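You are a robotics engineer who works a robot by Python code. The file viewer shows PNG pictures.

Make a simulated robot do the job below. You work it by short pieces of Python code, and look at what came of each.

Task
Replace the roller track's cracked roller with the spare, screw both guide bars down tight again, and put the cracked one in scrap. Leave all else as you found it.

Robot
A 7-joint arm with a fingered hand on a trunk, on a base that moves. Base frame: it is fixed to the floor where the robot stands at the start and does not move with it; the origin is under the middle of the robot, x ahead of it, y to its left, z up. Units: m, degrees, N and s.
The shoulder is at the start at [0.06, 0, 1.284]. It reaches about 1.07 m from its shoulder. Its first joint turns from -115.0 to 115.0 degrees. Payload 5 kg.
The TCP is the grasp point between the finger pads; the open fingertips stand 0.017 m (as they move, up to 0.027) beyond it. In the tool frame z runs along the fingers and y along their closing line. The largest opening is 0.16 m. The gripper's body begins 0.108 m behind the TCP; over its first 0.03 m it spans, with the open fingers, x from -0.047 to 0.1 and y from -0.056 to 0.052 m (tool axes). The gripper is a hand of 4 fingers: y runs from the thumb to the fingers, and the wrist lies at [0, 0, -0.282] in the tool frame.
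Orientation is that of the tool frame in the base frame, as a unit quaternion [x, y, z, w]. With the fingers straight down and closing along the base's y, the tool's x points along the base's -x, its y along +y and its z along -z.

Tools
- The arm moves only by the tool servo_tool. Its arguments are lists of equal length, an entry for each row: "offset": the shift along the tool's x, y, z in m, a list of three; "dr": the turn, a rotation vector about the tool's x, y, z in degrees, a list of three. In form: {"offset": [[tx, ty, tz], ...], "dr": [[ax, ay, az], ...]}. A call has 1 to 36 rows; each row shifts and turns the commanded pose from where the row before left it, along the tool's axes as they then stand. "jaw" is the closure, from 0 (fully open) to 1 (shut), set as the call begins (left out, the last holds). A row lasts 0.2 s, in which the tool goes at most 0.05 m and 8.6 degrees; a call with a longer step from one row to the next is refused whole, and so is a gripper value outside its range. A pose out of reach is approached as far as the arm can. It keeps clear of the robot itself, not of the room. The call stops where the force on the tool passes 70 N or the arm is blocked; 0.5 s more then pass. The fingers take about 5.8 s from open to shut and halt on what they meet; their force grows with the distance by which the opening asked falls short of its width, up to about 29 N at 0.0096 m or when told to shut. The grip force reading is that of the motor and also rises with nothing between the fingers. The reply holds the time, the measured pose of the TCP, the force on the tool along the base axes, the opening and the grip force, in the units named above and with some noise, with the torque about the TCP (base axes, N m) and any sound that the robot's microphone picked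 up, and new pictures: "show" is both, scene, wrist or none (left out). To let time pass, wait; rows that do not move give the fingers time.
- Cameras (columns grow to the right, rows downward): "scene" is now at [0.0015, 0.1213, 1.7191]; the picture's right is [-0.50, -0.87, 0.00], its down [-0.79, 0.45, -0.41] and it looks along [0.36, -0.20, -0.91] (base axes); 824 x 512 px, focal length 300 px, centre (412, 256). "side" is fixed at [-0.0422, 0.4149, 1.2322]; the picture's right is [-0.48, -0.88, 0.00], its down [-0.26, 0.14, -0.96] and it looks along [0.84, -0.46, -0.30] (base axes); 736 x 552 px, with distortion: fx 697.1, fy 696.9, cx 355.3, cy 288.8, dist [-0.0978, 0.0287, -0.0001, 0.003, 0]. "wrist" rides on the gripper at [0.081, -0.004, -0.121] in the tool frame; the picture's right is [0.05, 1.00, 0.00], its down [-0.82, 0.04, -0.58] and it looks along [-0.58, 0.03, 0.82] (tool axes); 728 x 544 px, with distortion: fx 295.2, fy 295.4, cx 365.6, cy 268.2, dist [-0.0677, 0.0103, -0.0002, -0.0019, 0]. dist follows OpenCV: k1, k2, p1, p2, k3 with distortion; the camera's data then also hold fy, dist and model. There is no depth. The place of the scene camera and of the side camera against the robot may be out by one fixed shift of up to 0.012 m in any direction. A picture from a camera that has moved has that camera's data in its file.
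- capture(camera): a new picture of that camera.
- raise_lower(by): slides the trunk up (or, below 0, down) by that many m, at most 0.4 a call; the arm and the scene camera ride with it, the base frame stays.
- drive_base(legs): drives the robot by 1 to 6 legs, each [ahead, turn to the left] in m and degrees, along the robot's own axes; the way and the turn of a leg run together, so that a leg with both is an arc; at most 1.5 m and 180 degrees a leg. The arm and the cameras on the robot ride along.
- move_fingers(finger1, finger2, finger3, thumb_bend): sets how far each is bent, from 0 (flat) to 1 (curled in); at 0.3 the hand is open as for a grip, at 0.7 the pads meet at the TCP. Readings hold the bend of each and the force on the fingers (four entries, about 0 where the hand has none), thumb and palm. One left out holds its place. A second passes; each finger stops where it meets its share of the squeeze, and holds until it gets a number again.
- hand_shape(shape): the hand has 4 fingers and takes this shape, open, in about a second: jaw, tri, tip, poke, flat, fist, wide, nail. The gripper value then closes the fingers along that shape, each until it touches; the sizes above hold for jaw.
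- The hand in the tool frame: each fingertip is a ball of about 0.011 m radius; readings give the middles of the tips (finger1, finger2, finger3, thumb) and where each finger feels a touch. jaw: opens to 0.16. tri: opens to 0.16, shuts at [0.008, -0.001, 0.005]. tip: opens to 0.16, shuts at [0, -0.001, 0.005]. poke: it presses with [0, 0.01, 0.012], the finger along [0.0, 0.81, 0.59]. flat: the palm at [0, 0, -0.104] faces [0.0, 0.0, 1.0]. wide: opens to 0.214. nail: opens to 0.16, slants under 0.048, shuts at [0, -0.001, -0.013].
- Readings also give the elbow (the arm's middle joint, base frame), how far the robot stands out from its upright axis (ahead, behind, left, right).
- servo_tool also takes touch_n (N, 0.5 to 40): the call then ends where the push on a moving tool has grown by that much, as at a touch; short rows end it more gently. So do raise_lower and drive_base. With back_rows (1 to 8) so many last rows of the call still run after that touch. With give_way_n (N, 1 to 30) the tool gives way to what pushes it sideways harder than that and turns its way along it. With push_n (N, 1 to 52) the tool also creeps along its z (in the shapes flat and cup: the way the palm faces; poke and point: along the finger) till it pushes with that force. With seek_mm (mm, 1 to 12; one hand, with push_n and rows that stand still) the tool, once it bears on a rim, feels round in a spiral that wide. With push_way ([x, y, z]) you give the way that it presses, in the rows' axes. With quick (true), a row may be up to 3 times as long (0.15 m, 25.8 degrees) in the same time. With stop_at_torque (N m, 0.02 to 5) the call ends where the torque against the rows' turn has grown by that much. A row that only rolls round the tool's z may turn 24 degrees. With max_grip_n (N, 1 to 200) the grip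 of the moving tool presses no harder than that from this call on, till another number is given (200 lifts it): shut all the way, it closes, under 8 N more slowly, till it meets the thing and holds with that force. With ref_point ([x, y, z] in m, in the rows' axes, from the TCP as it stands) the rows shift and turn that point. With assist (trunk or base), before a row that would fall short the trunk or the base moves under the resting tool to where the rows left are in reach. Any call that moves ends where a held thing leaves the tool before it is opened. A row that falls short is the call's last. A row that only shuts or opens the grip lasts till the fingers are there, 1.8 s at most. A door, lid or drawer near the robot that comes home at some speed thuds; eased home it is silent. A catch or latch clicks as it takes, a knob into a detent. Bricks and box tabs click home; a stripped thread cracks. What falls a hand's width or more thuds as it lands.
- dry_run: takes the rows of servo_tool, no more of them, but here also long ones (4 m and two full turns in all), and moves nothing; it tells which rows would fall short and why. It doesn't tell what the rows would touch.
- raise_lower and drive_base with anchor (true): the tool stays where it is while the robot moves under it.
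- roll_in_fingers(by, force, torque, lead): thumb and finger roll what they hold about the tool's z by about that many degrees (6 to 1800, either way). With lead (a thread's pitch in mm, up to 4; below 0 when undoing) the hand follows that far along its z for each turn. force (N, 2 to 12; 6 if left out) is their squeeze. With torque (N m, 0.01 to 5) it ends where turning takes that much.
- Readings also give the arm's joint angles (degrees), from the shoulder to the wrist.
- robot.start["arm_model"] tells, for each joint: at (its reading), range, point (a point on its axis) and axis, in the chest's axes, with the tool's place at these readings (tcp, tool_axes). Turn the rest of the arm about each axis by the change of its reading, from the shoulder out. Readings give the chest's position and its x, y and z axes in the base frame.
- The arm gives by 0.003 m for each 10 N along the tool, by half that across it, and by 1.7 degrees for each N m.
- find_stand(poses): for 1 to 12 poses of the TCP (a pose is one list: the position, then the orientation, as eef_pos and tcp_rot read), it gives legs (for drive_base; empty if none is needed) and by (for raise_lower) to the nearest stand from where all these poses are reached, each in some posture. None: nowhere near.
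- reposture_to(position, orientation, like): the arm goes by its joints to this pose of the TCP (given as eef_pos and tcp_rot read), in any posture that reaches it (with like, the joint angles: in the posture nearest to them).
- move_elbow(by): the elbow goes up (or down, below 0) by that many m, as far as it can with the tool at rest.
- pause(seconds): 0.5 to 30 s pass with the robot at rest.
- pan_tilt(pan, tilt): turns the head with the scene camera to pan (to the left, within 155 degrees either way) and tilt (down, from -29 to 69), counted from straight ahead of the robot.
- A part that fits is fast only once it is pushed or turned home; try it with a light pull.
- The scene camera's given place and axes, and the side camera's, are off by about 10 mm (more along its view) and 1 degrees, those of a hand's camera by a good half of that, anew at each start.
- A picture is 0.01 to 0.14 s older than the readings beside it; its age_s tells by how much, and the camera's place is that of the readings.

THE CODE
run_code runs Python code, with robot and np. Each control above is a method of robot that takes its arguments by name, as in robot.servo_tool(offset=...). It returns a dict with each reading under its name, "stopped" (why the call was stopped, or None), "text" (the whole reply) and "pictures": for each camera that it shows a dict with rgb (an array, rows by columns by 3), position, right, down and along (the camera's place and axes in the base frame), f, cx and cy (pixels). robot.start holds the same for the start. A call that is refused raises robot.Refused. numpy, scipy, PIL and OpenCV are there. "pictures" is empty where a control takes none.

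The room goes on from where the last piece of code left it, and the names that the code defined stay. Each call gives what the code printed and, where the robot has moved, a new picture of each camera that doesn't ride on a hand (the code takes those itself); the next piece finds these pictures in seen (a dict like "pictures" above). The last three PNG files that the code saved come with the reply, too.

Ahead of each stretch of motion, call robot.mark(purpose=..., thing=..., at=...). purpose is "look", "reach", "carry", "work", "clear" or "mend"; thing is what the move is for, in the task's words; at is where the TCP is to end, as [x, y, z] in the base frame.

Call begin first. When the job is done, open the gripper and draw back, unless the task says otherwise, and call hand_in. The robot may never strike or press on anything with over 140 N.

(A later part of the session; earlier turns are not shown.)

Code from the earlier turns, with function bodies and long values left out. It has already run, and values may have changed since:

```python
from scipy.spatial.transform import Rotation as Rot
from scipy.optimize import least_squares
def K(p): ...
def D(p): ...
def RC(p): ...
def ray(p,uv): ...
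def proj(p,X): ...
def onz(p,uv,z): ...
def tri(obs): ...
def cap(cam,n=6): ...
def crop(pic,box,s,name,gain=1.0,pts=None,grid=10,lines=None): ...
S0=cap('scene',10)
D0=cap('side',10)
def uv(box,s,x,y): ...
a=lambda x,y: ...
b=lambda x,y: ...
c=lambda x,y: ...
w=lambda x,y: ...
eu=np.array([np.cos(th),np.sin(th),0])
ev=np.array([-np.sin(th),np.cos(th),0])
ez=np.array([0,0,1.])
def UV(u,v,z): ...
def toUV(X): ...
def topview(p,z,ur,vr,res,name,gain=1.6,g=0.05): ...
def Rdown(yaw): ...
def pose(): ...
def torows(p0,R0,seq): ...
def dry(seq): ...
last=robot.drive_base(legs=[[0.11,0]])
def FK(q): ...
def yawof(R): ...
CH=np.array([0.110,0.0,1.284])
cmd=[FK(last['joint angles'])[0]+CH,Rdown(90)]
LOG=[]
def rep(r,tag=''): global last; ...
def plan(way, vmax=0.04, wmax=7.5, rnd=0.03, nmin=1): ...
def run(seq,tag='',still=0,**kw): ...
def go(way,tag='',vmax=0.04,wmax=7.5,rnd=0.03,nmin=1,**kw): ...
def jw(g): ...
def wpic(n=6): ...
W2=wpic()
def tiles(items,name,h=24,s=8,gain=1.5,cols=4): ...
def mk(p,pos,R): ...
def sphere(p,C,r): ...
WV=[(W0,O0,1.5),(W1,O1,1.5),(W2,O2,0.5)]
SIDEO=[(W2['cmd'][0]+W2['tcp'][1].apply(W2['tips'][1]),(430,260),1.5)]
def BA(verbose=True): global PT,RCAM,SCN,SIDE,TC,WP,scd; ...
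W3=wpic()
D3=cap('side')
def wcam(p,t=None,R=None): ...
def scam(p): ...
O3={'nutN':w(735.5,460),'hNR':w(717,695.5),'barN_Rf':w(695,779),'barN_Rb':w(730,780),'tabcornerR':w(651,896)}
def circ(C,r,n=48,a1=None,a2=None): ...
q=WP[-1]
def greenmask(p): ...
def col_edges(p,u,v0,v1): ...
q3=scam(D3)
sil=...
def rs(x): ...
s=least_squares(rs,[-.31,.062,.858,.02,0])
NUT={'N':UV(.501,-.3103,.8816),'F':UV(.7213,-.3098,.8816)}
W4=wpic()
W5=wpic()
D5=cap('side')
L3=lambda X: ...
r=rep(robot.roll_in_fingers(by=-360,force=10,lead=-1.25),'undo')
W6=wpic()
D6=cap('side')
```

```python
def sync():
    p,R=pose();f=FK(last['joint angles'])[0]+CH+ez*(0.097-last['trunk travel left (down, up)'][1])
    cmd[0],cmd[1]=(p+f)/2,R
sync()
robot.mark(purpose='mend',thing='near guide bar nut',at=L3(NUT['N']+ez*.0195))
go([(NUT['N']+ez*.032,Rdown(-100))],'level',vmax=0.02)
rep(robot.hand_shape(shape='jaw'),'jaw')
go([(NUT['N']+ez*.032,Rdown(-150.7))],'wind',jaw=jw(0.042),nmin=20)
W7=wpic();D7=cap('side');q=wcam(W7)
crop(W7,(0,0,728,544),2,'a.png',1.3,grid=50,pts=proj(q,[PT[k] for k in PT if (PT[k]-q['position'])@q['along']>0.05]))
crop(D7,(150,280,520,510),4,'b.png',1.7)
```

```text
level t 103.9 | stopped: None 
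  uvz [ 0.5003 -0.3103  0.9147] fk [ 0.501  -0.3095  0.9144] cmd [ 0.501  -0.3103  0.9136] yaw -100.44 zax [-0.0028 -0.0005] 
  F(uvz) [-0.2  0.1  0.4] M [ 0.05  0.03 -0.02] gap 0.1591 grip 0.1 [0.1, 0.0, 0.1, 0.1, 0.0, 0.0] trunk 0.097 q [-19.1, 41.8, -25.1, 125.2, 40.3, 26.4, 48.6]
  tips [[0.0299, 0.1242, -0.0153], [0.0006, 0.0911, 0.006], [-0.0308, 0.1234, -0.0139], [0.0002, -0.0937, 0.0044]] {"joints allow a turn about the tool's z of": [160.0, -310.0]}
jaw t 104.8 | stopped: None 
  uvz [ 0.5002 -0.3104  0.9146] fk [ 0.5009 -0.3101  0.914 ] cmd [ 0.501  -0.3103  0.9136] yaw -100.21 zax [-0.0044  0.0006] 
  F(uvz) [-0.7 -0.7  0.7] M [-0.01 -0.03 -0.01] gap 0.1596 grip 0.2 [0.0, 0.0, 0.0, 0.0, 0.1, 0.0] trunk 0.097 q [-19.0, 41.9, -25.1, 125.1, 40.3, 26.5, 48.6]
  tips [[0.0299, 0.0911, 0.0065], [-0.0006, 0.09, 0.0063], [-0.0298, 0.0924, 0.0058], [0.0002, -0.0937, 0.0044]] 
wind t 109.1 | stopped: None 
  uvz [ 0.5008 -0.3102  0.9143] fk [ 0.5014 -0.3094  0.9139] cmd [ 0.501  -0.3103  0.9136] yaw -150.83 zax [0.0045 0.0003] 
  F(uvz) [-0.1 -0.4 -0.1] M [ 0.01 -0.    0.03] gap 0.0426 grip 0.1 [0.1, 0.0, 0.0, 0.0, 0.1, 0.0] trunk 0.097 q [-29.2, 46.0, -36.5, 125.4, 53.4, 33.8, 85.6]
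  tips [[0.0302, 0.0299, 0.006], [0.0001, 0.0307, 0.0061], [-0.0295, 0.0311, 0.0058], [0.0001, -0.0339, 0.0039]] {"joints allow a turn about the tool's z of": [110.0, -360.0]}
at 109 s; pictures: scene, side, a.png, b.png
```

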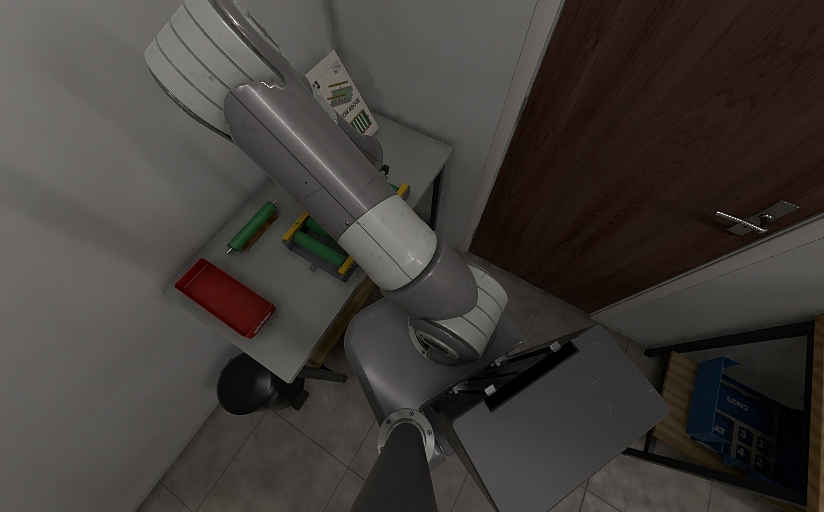

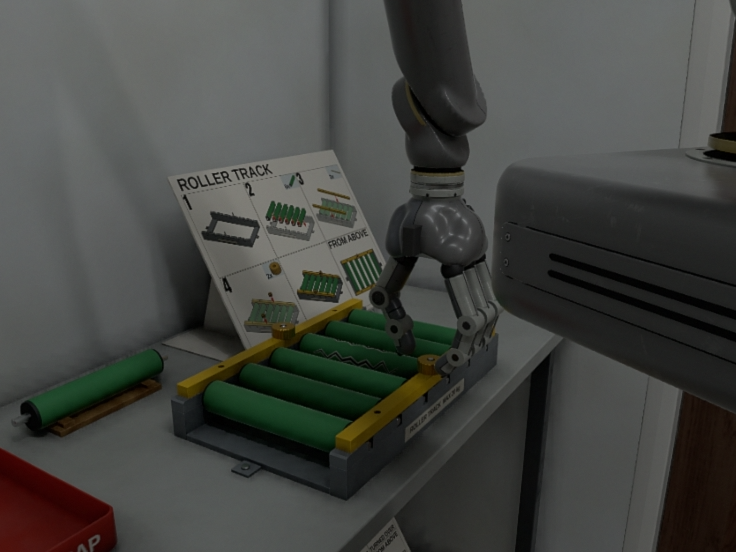

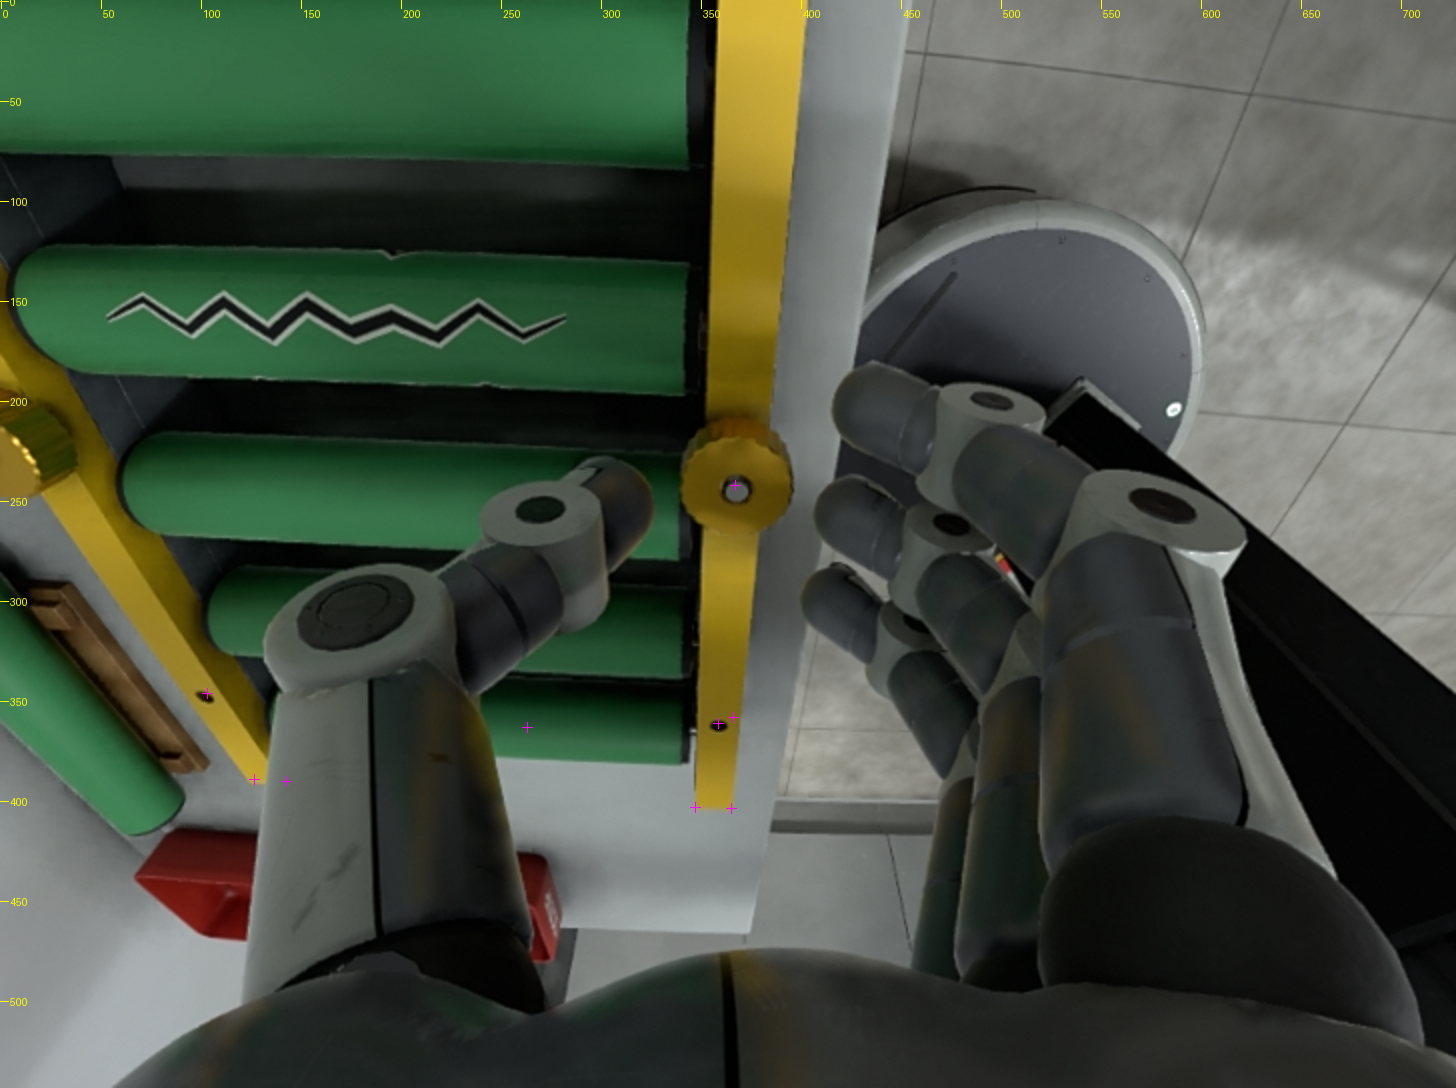

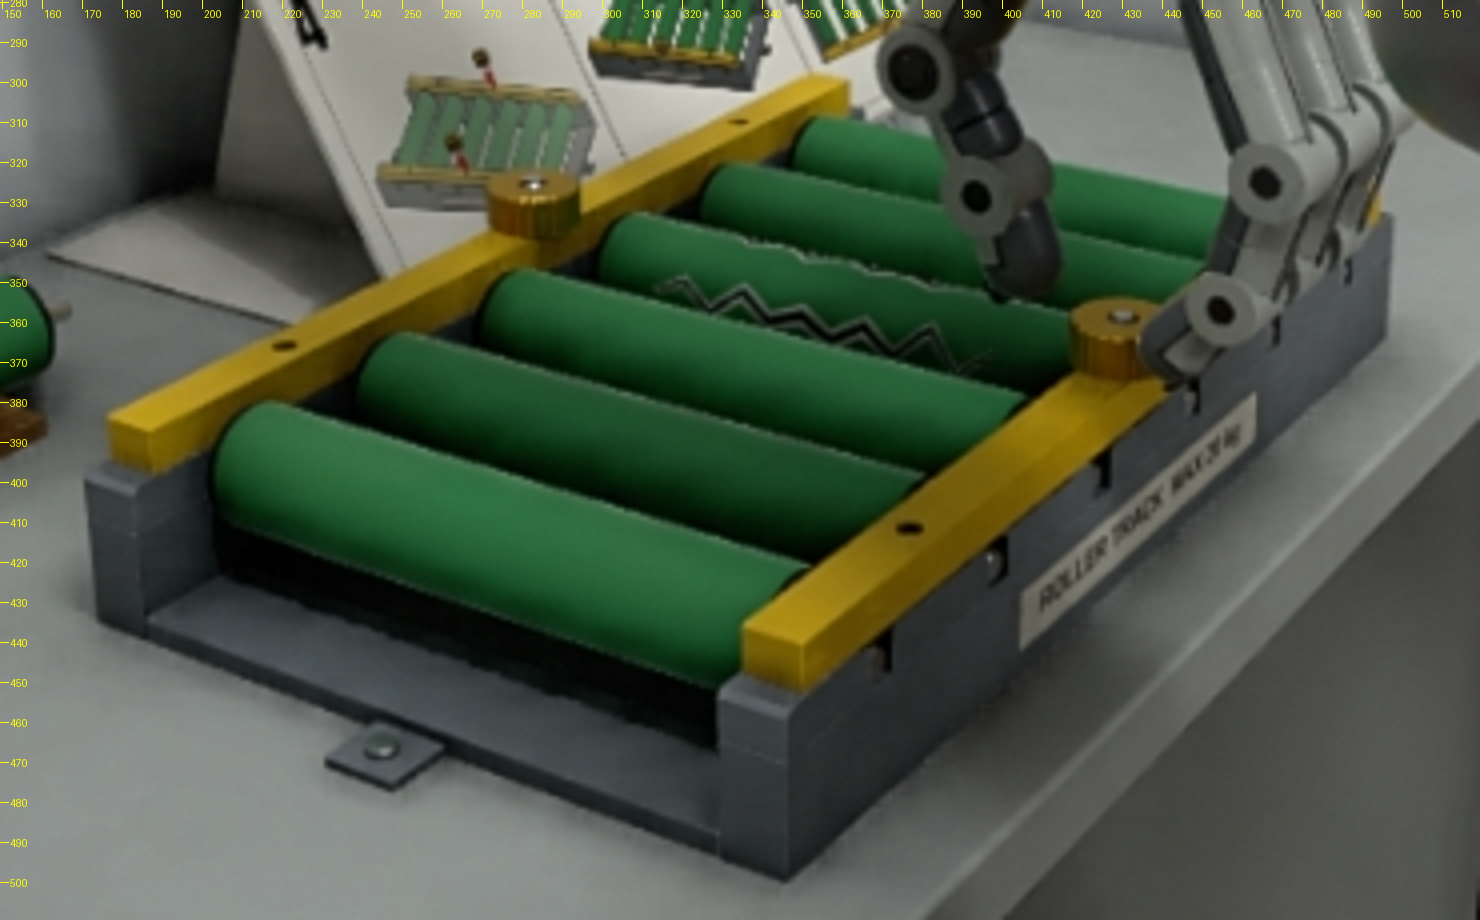

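```python
O7={'hNL':w(718.5,726),'hFL':w(205,697),'barN_Lb':w(696,808),'barN_Lf':w(732,809)}
WV.append((W7,O7,0.5));BA()
robot.mark(purpose='work',thing='near guide bar nut',at=L3(NUT['N']+ez*.028))
go([(NUT['N']+ez*.019,Rdown(-165))],'down',vmax=0.02)
run([tuple(cmd)],'pinch',jaw=jw(0.022),max_grip_n=12)
W8=wpic();D8=cap('side')
tiles([(W8,(367,255),'pinch')],'a.png',h=90,s=4,gain=1.3)
crop(D8,(370,310,500,410),8,'b.png',1.7)
```

```text
{} rms 0.16
{} rms 0.22
{'tabcornerR': [0.8, 0.1], 'barN_Rb': [0.8, -0.3]} rms 0.41
{'tabcornerR': [1.4, 0.5], 'boltR': [-0.1, 0.8]} rms 0.51
{} rms 0.18
{} rms 0.15
{} rms 0.14
tip [ 0.1 -1. ] tip [1.  0.4] tip [0.8 0.3] tip [ 0.7 -0.2] tip [ 0.3 -0.3] tip [ 0.3 -1.1] sidetip [ 2.  -0.7]
sidetip [ 0.8 -0.5]
cam [ 0.0832 -0.0054 -0.1238] [0.0006 0.0006 0.0008] [ 0.117  -0.1294 -0.254 ] side [ 0.0014  0.0016 -0.0096] [0.0622 0.0707 0.0909] scene [-0.0107 -0.0098  0.0025] [ 0.2298 -0.2778 -0.2952]
[[ 0.0001  0.0006 -0.0001 -0.      0.      0.0003]
 [ 0.0001  0.0001  0.0001  0.0002 -0.0005  0.0003]
 [-0.     -0.0004  0.0003 -0.001   0.0005 -0.0008]
 [-0.0002 -0.      0.      0.0004  0.      0.0003]
 [ 0.     -0.     -0.0002 -0.0003  0.0006 -0.0004]]
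barF_Lb [ 0.7295 -0.1198  0.8819] [0.002  0.0016 0.001 ]
barF_Lf [ 0.7129 -0.1199  0.8819] [0.0019 0.0016 0.001 ]
barN_Lb [ 0.5088 -0.1197  0.8819] [0.001  0.0011 0.001 ]
barN_Lf [ 0.4912 -0.1198  0.8819] [0.001  0.0011 0.001 ]
barN_Rb [ 0.5108 -0.5006  0.8819] [0.0009 0.0009 0.001 ]
barN_Rf [ 0.4928 -0.5006  0.8819] [0.0009 0.001  0.001 ]
bolt [ 0.6108 -0.0978  0.8253] [0.0011 0.0013 0.0012]
boltR [ 0.6123 -0.5229  0.8239] [0.0023 0.0013 0.0026]
frame_bot [ 0.4904 -0.1101  0.82  ] [0.0026 0.0016 0.0023]
hFL [ 0.7216 -0.1856  0.882 ] [0.0012 0.0013 0.001 ]
hFR [ 0.7221 -0.4337  0.882 ] [0.0015 0.0012 0.001 ]
hNL [ 0.5005 -0.186   0.882 ] [0.0007 0.0008 0.001 ]
hNR [ 0.5011 -0.4345  0.882 ] [0.0007 0.0008 0.001 ]
nutF [ 0.7213 -0.3094  0.8962] [0.0014 0.0011 0.0011]
nutN [ 0.5009 -0.3101  0.8962] [0.0006 0.0005 0.001 ]
sheetBR [ 0.7692 -0.7236  0.823 ] [0.0035 0.0022 0.0022]
sheetTL [ 0.9179 -0.3038  1.0842] [0.0044 0.002  0.0016]
sheetTR [ 0.9179 -0.7226  1.0846] [0.006  0.0034 0.002 ]
tabcornerR [ 0.4588 -0.7841  0.8206] [0.0021 0.0022 0.0018]
down t 110.3 | stopped: None 
  uvz [ 0.5012 -0.3108  0.9006] fk [ 0.501  -0.3101  0.9008] cmd [ 0.501  -0.3103  0.9006] yaw -165.30 zax [0.001  0.0026] 
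  F(uvz) [-0.1  0.   0.4] M [-0.01  0.    0.02] gap 0.0426 grip 0.1 [0.0, 0.1, 0.1, 0.0, 0.0, 0.1] trunk 0.097 q [-30.6, 49.1, -38.0, 124.8, 58.1, 35.3, 95.8]
  tips [[0.0302, 0.0299, 0.006], [0.0001, 0.0307, 0.0061], [-0.0295, 0.0311, 0.0058], [0.0001, -0.0339, 0.0039]] {"joints allow a turn about the tool's z of": [90.0, -360.0]}
pinch t 111.8 | stopped: None 
  uvz [ 0.5021 -0.3111  0.901 ] fk [ 0.5018 -0.3101  0.901 ] cmd [ 0.501  -0.3103  0.9006] yaw -165.05 zax [0.0018 0.0008] 
  F(uvz) [ 3.6 -2.2 -0.8] M [0.02 0.02 0.03] gap 0.0275 grip 11.6 [0.0, 4.5, 0.0, 0.0, 7.9, 0.0] trunk 0.097 q [-30.6, 49.1, -38.0, 124.7, 58.0, 35.4, 95.8]
  tips [[0.0297, 0.0181, 0.004], [-0.0004, 0.0243, 0.0061], [-0.0299, 0.019, 0.0039], [-0.0004, -0.0247, 0.0026]] {'mean force': [0.77, 0.32, 0.36], 'touch': [None, [-0.001, 0.0173, 0.0066], None, [0.0017, -0.015, 0.0032]], "joints allow a turn about the tool's z of": [90.0, -360.0]}
at 112 s; pictures: scene, side, a.png, b.png
```

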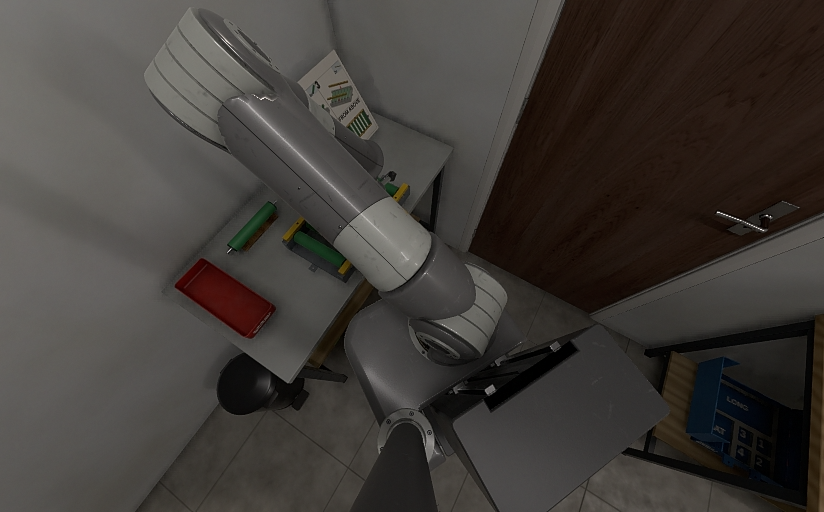

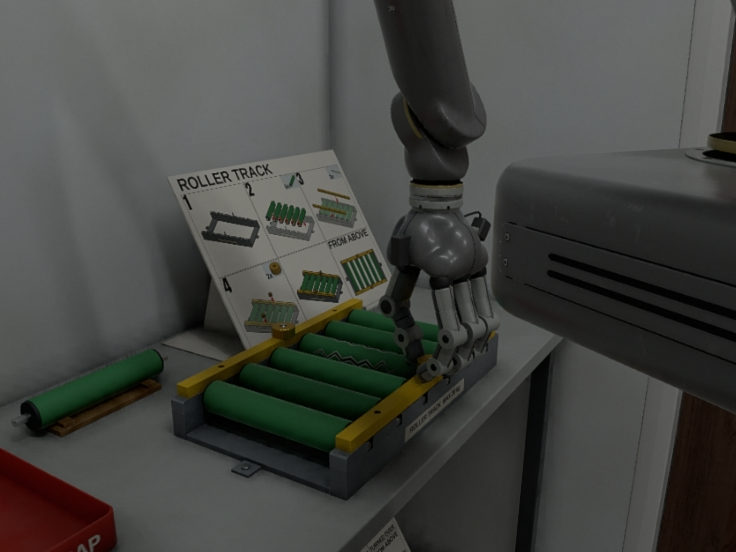

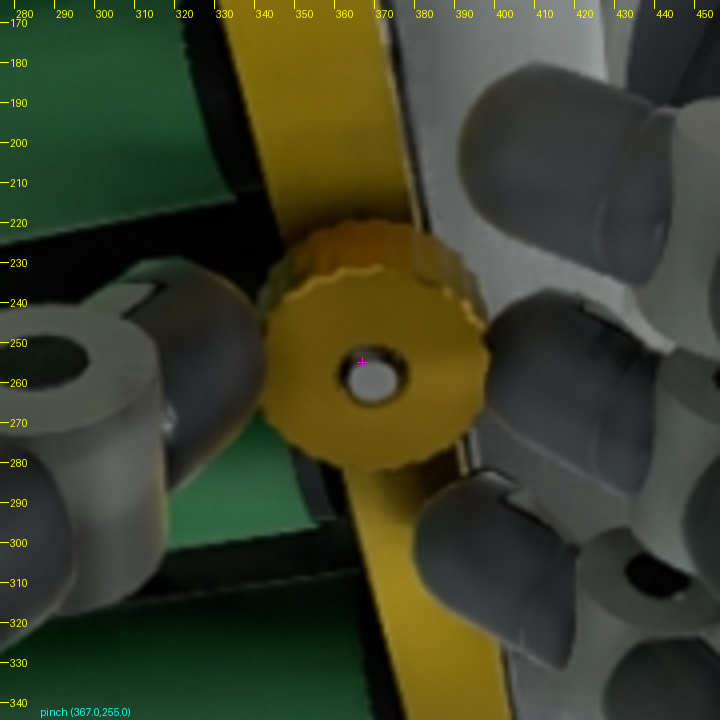

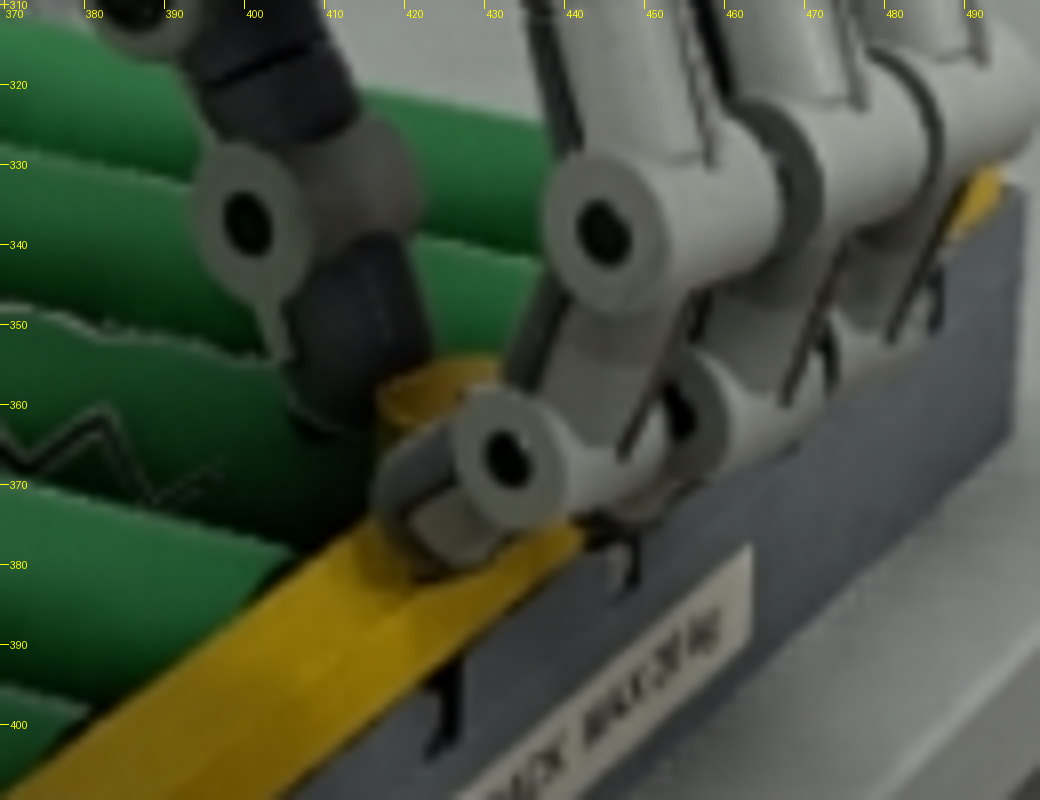

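```python
YAW=[-165.0]
def twist(deg,dz=0.0,tag='twist',lead=0,wm=23.0,**kw):
    n=1
    while True:
        wt=np.array([min(1,(i+1)/2.0,(n-i)/2.0) for i in range(n)])
        if wt.sum()*wm>=abs(deg):break
        n+=1
    wt=wt/wt.sum()
    o=[[0.,0.,0.]]*lead+[[0.,0.,float(-dz*k)] for k in wt];d=[[0.,0.,0.]]*lead+[[0.,0.,float(-deg*k)] for k in wt]
    r=robot.servo_tool(offset=o,dr=d,**kw)
    cmd[0]=cmd[0]+ez*dz;YAW[0]+=deg;cmd[1]=Rdown(YAW[0])
    rep(r,tag)
    if r['stopped']:print('!!!',r['text'])
    return r
r=twist(300,0.0005,stop_at_torque=0.5)
W9=wpic();D9=cap('side')
tiles([(W8,(367,255),'pinch'),(W9,(367,255),'after')],'a.png',h=90,s=4,gain=1.3)
tiles([(D6,(430,360),'before'),(D9,(430,360),'after')],'b.png',h=30,s=12,gain=1.7)
```

```text
twist t 113.3 | stopped: stopped in row 6: the torque grew by the amount asked; the commanded pose is now the measured one 
  uvz [ 0.5019 -0.3071  0.901 ] fk [ 0.5017 -0.3087  0.9014] cmd [ 0.501  -0.3103  0.9011] yaw -92.75 zax [-0.0003 -0.0045] 
  F(uvz) [2.3 4.2 1.2] M [-0.    0.04 -1.26] gap 0.0252 grip 11.9 [0.0, 22.2, 0.1, 0.1, 24.2, 0.0] trunk 0.097 q [-16.7, 42.9, -21.9, 125.1, 41.3, 23.0, 42.0]
  tips [[0.03, 0.0179, 0.0048], [-0.0003, 0.0295, 0.0071], [-0.0299, 0.0178, 0.0033], [-0.0003, -0.0234, 0.004]] {'touch': [None, [0.0056, 0.0277, 0.0187], None, [-0.0053, -0.0259, 0.0175]], "joints allow a turn about the tool's z of": [170.0, -300.0], 'stopped in row 6': 'the torque grew by the amount asked; the commanded pose is now the measured one'}
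!!! t: 113.3
eef_pos: [0.5879, -0.0242, 0.901]
tcp_rot: [1.0, -0.024, 0.001, 0.002]
wrist_force: [0.0, 4.8, 1.2]
moment: [-0.02, 0.03, -1.26]
finger_gap: 0.0252
grasp_force: 11.9
shape: jaw
bend: [0.67, 0.61, 0.67, 0.64]
finger forces: [0.0, 22.2, 0.1, 0.1, 24.2, 0.0]
fingertips: [[0.03, 0.0179, 0.0048], [-0.0003, 0.0295, 0.0071], [-0.0299, 0.0178, 0.0033], [-0.0003, -0.0234, 0.004]]
touch: [-, [0.0056, 0.0277, 0.0187], -, [-0.0053, -0.0259, 0.0175]]
joint angles: [-16.7, 42.9, -21.9, 125.1, 41.3, 23.0, 42.0]
elbow: [0.4499, 0.0684, 1.5447]
joints allow a turn about the tool's z of: [170.0, -300.0]
trunk travel left (down, up): [-0.893, 0.097]
robot x, y, heading: [0.1116, 0.0027, 0.1]
stands out: [0.584, 0.302, 0.345, 0.345]
chest position: [0.1099, -0.0002, 1.2842]
chest axes: [[1.0, 0.0004, 0.0001], [-0.0004, 1.0, -0.0006], [-0.0001, 0.0006, 1.0]]
head pan, tilt: [-29.8, 65.8]
stopped in row 6: the torque grew by the amount asked; the commanded pose is now the measured one
at 113 s; pictures: scene, side, a.png, b.png
```

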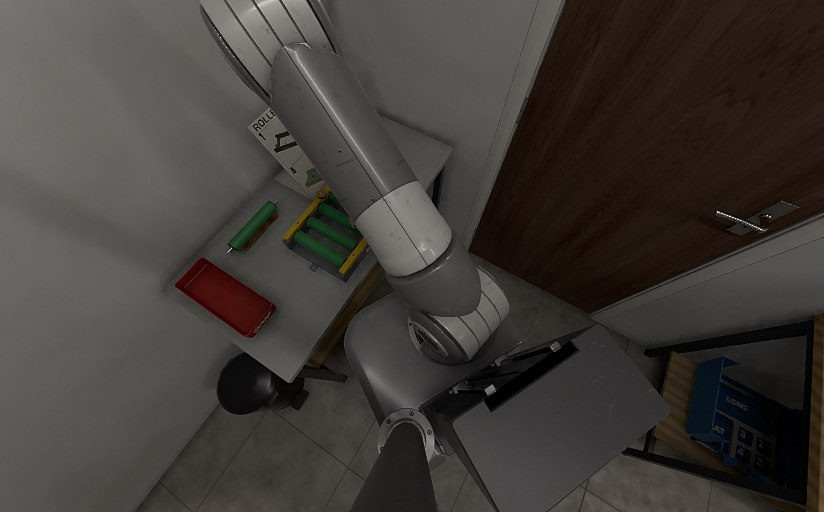

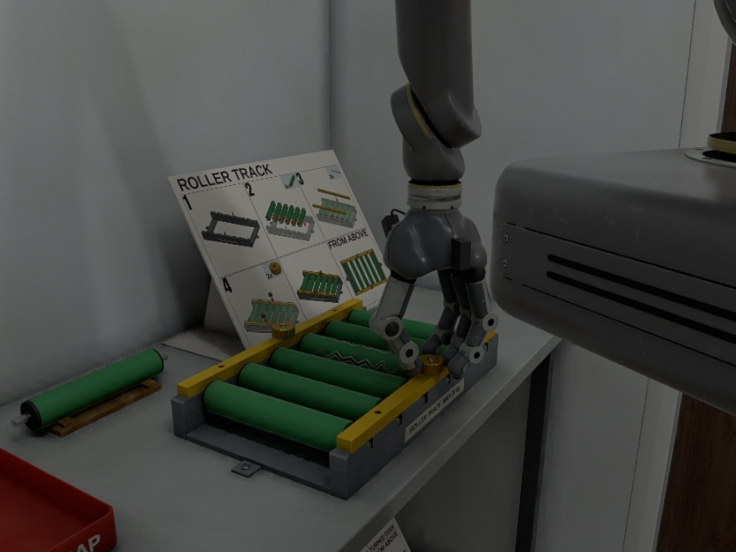

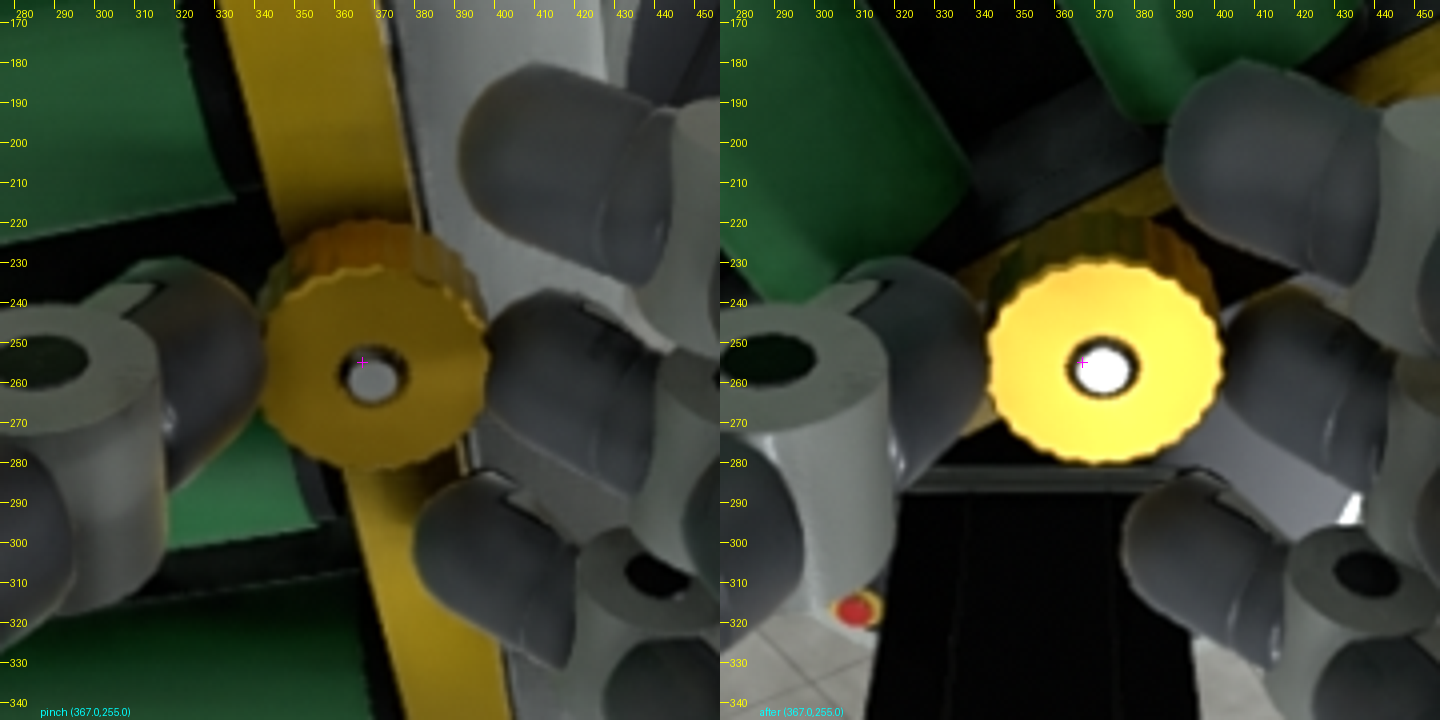

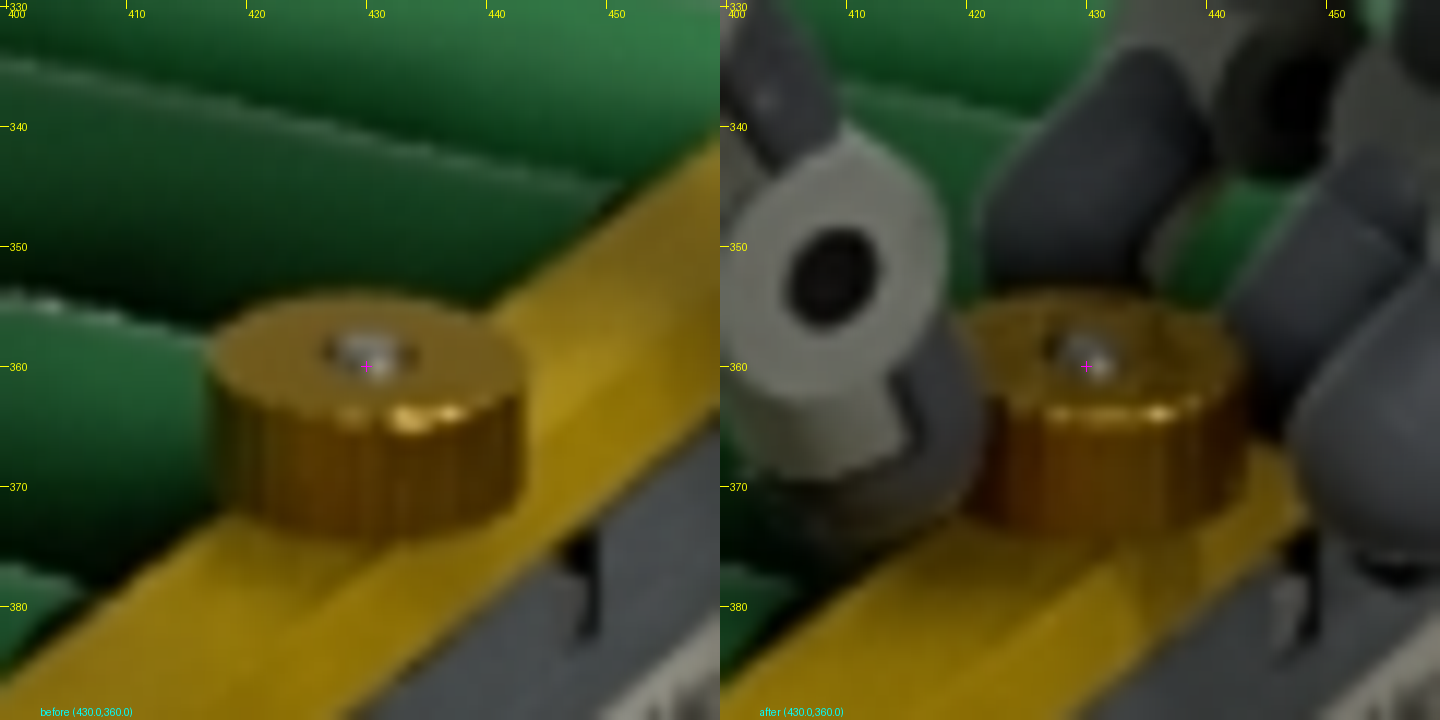

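```python
sync()
robot.mark(purpose='mend',thing='near guide bar nut',at=L3(NUT['N']+ez*.0222))
go([(NUT['N']+ez*.0195,Rdown(-99)),(NUT['N']+ez*.0222,Rdown(-103))],'ease',jaw=jw(0.038),nmin=4)
YAW[0]=-103
robot.mark(purpose='work',thing='near guide bar nut',at=L3(NUT['N']+ez*.028))
run([tuple(cmd)],'pinch',jaw=jw(0.024),max_grip_n=8)
r=twist(40,0,wm=8,stop_at_torque=0.25)
if not r['stopped']: r=twist(198,0,stop_at_torque=0.3)
W9=wpic();D9=cap('side')
tiles([(W8,(367,255),'pinch'),(W9,(367,255),'after')],'a.png',h=90,s=4,gain=1.3)
tiles([(D6,(430,360),'before'),(D9,(430,360),'after')],'b.png',h=30,s=12,gain=1.7)
```

```text
ease t 114.7 | stopped: None 
  uvz [ 0.5013 -0.3115  0.9047] fk [ 0.5006 -0.3117  0.9046] cmd [ 0.501  -0.3103  0.9038] yaw -100.21 zax [ 0.0005 -0.0028] 
  F(uvz) [ 0.2  0.2 -0.2] M [ 0.03 -0.01  0.03] gap 0.0384 grip 0.1 [0.0, 0.1, 0.0, 0.1, 0.1, 0.0] trunk 0.097 q [-18.2, 43.1, -24.2, 124.9, 42.7, 25.0, 46.9]
  tips [[0.0307, 0.0287, 0.007], [-0.0002, 0.0304, 0.0064], [-0.0298, 0.0294, 0.0058], [0.0, -0.0314, 0.0045]] {"joints allow a turn about the tool's z of": [160.0, -310.0]}
pinch t 115.8 | stopped: None 
  uvz [ 0.5029 -0.3115  0.9039] fk [ 0.5019 -0.3109  0.9047] cmd [ 0.501  -0.3103  0.9038] yaw -100.10 zax [ 0.0017 -0.0011] 
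  F(uvz) [1.8 2.3 0.8] M [ 0.02 -0.05 -0.01] gap 0.027 grip 8.1 [0.1, 2.0, 0.1, 0.0, 4.6, 0.0] trunk 0.097 q [-18.2, 43.1, -24.1, 124.8, 42.7, 25.1, 46.9]
  tips [[0.0297, 0.0202, 0.0055], [-0.0004, 0.0244, 0.0062], [-0.0304, 0.0218, 0.0061], [-0.0005, -0.0261, 0.0044]] {'mean force': [0.4, 1.06, 0.14], 'touch': [None, [-0.0021, 0.0159, 0.0071], None, [-0.0013, -0.0161, 0.0068]], "joints allow a turn about the tool's z of": [160.0, -310.0]}
twist t 117.5 | stopped: None 
  uvz [ 0.5029 -0.3114  0.9043] fk [ 0.5017 -0.3103  0.905 ] cmd [ 0.501  -0.3103  0.9038] yaw -60.20 zax [0.0005 0.0019] 
  F(uvz) [2.3 2.5 0.9] M [ 0.02  0.03 -0.01] gap 0.0256 grip 4.9 [0.0, 2.0, 0.1, 0.0, 4.8, 0.1] trunk 0.097 q [-10.0, 41.1, -15.1, 124.8, 28.8, 20.9, 20.6]
  tips [[0.0288, 0.0202, 0.006], [0.0002, 0.024, 0.0063], [-0.0304, 0.0218, 0.0061], [0.0006, -0.0265, 0.0039]] {'touch': [None, [-0.0019, 0.0142, 0.0066], None, [0.0007, -0.0173, 0.0061]], "joints allow a turn about the tool's z of": [200.0, -270.0]}
twist t 120.0 | stopped: None 
  uvz [ 0.5005 -0.3123  0.9039] fk [ 0.5003 -0.3126  0.9042] cmd [ 0.501  -0.3103  0.9038] yaw 138.31 zax [0. 0.] 
  F(uvz) [1.2 2.2 0.7] M [-0.   -0.01 -0.05] gap 0.027 grip 5.6 [0.0, 2.9, 0.0, 0.0, 1.1, 0.0] trunk 0.097 q [24.1, 42.6, 21.9, 124.8, -51.6, 23.8, -108.1]
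  tips [[0.0288, 0.0202, 0.006], [-0.0002, 0.0262, 0.0077], [-0.0304, 0.0218, 0.0061], [0.0, -0.0254, 0.0026]] {'touch': [None, [0.0009, 0.0168, 0.0071], None, [-0.0006, -0.0146, 0.0046]], "joints allow a turn about the tool's z of": [360.0, -80.0]}
at 120 s; pictures: scene, side, a.png, b.png
```

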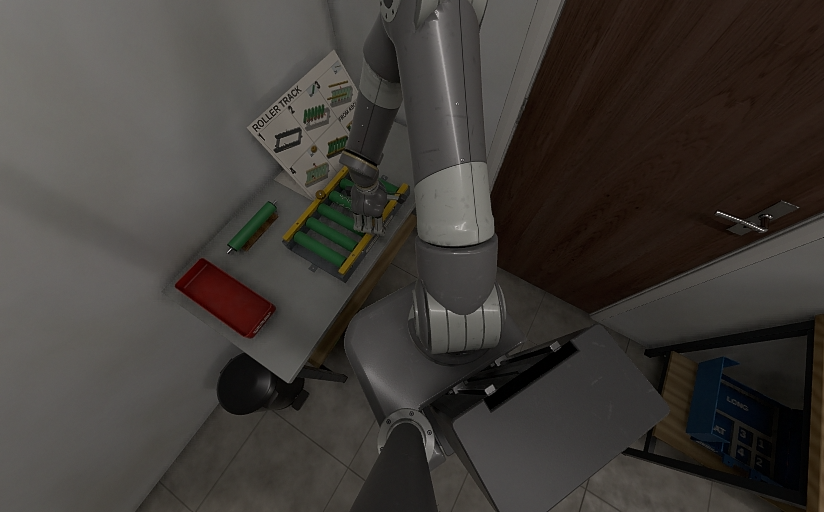

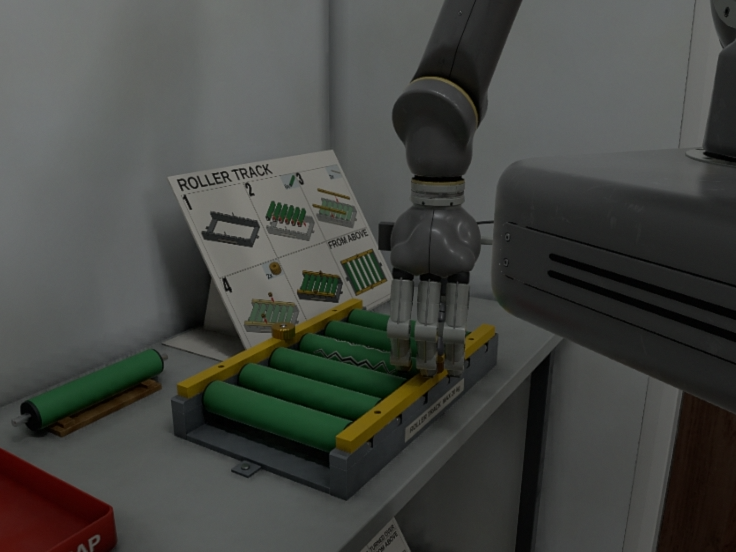

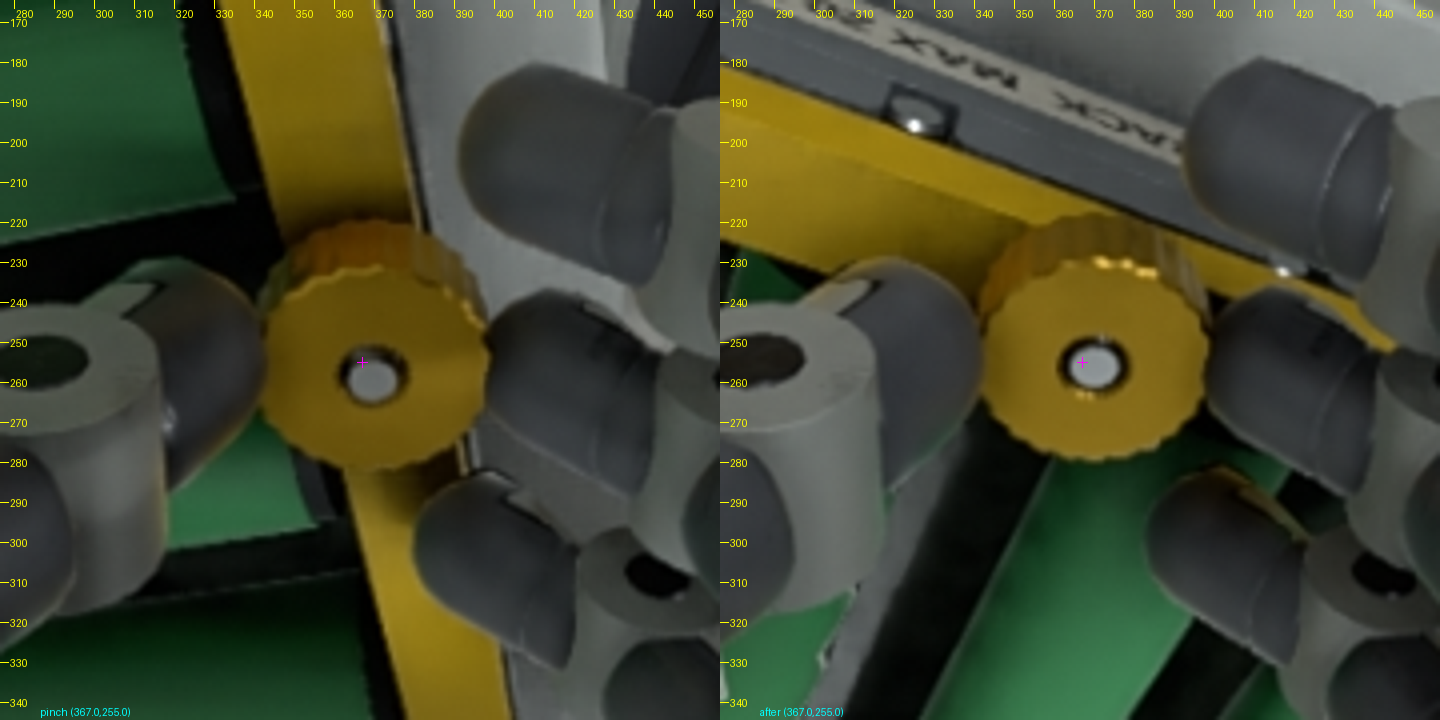

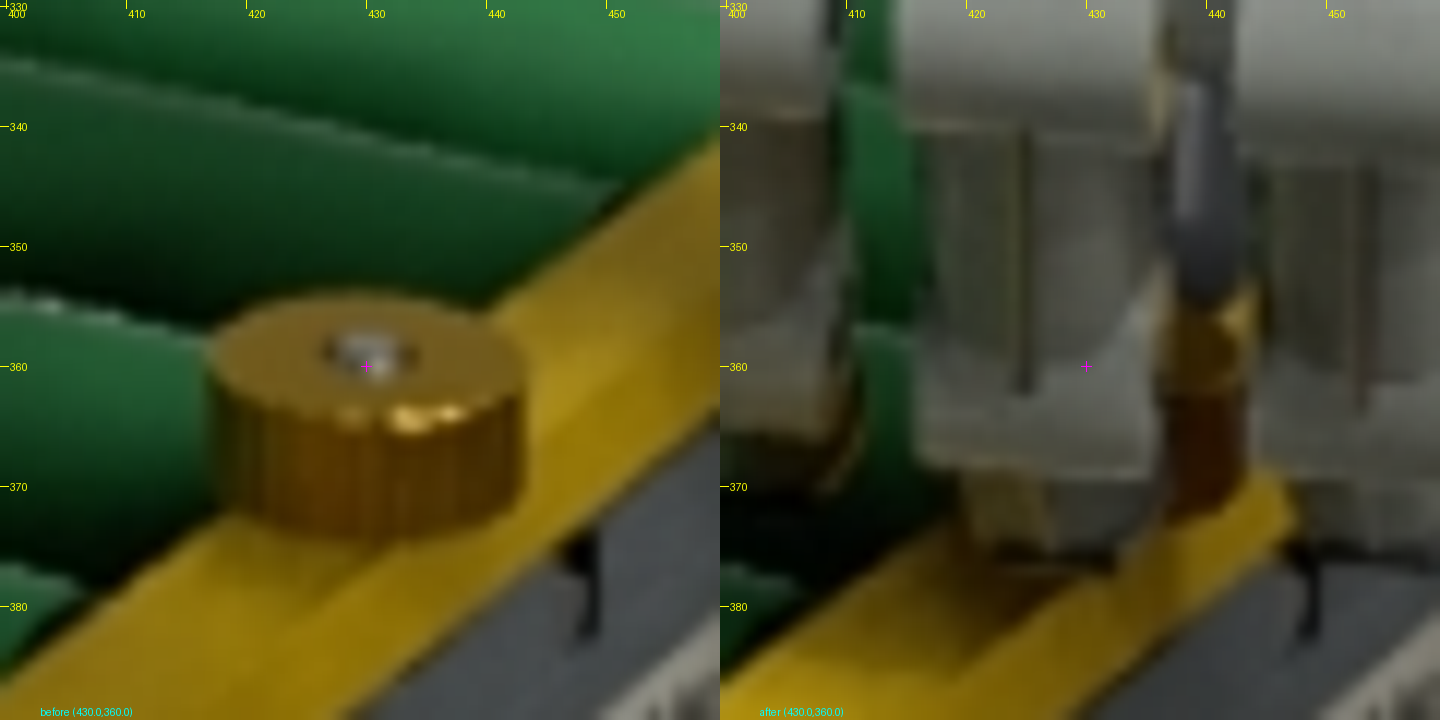

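```python
YAW[0]+=3.0;cmd[1]=Rdown(YAW[0]);cmd[0]=cmd[0]+UV(-0.0003,-0.0014,0.0006)
VERB=[False]
def rep(r,tag=''):
    global last
    last=r;LOG.append((tag,{k:v for k,v in r.items() if k!='pictures'},(cmd[0].copy(),cmd[1])))
    p,R=pose();f=FK(r['joint angles'])[0]+CH+ez*(0.097-r['trunk travel left (down, up)'][1])
    std={'stopped','text','t','eef_pos','tcp_rot','wrist_force','moment','finger_gap','grasp_force','shape','bend','finger forces','fingertips','joint angles','elbow','trunk travel left (down, up)','robot x, y, heading','stands out','chest position','chest axes','head pan, tilt','pictures',"joints allow a turn about the tool's z of"}
    ex={k:v for k,v in r.items() if k not in std}
    print(tag,'t',r['t'],'STOP '+r['stopped'] if r['stopped'] else '','cmd',toUV(cmd[0]),'eef',(toUV(p-cmd[0])*1e3).round(1),'fk',(toUV(f-cmd[0])*1e3).round(1),'yaw %.1f'%yawof(R),'drot',toUV((R*cmd[1].inv()).as_rotvec(degrees=True)).round(2),
      '\n    F',toUV(r['wrist_force']).round(1),'M',toUV(r['moment']).round(2),'gap',r['finger_gap'],'grip',r['grasp_force'],r['finger forces'],'tr',r['trunk travel left (down, up)'][1],'q7',r['joint angles'][6],ex if ex else '')
    return r
def twist(deg,to=None,tag='twist',lead=0,wm=23.0,tail=0,**kw):
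    n=1
    while True:
        wt=np.array([min(1,(i+1)/2.0,(n-i)/2.0) for i in range(n)])
        if wt.sum()*wm>=abs(deg):break
        n+=1
    s=np.cumsum(wt)/wt.sum();p0=cmd[0].copy();to=p0 if to is None else to;y0=YAW[0]
    seq=[tuple(cmd)]*lead+[(p0+(to-p0)*k,Rdown(y0+deg*k)) for k in s]
    YAW[0]+=deg
    return run(seq,tag,still=tail,**kw)
def torows(p0,R0,seq):
    off=[];dr=[]
    for p,R in seq:
        off.append([round(float(x),7) for x in R0.inv().apply(p-p0)]); dr.append([round(float(x),5) for x in (R0.inv()*R).as_rotvec(degrees=True)]); p0,R0=p,R
    return off,dr
def nutview(k,rise,lab=''):
    q=scam(cap('side',5));C=NUT[k]+ez*(rise+0.0004)
    return (q,proj(q,NUT[k]+ez*.016)[0],lab+' rise %.1f'%(rise*1e3),[proj(q,circ(C+ez*.014,.016))])
its=[];wits=[];turned=303+65+238
for i in range(2):
    r=twist(-165-YAW[0],to=NUT['N']+ez*.023,tag='back',lead=1,jaw=jw(0.038),stop_at_torque=0.3)
    if r['stopped']:break
    its.append(nutview('N',turned/360*.00125))
    r=twist(315,tag='undo',lead=1,jaw=jw(0.024),stop_at_torque=0.3)
    if r['stopped']:break
    turned+=315;wits.append((wpic(3),(367,255),str(turned)))
tiles(its,'a.png',h=26,s=12,gain=1.8);tiles(wits,'b.png',h=60,s=5,gain=1.3)
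```

```text
back t 124.5  cmd [ 0.501  -0.3103  0.9046] eef [-1.  -0.6 -2.1] fk [ 0.3 -0.1  0.6] yaw -165.1 drot [-0.11 -0.05 -0.14] 
    F [ 0.9 -0.2 -0.9] M [ 0.    0.   -0.02] gap 0.0381 grip 0.1 [0.0, 0.0, 0.1, 0.0, 0.0, 0.0] tr 0.097 q7 96.3 
undo t 128.6  cmd [ 0.501  -0.3103  0.9046] eef [-0.6 -0.6 -1.6] fk [0.4 0.2 0.4] yaw 150.5 drot [ 0.23 -0.23  0.51] 
    F [-0.7 -0.2  3.6] M [-0.02  0.02 -0.04] gap 0.0252 grip 3.3 [0.0, 3.6, 0.0, 0.0, 3.6, 0.1] tr 0.097 q7 -117.9 {'touch': [None, [0.0001, 0.0162, 0.0078], None, [-0.0011, -0.0148, 0.0044]]}
back t 133.1  cmd [ 0.501  -0.3103  0.9046] eef [ 0.3  1.1 -1.3] fk [-0.5  1.2 -1.2] yaw -165.5 drot [ 0.24 -0.27 -0.46] 
    F [-0.1  0.5  0.6] M [-0.   -0.02  0.01] gap 0.0376 grip 0.0 [0.0, 0.1, 0.1, 0.0, 0.0, 0.0] tr 0.097 q7 96.2 
undo t 137.2  cmd [ 0.501  -0.3103  0.9046] eef [ 0.1 -1.2  0.4] fk [-0.1 -0.4 -0.2] yaw 150.4 drot [ 0.23 -0.23  0.41] 
    F [ 0.1 -1.9  0.5] M [ 0.03 -0.02 -0.03] gap 0.0254 grip 5.3 [0.0, 2.2, 0.1, 0.1, 4.2, 0.1] tr 0.097 q7 -118.4 {'touch': [None, [0.0003, 0.0168, 0.0064], None, [0.0, -0.0139, 0.0038]]}
at 137 s; pictures: scene, side, a.png, b.png
```

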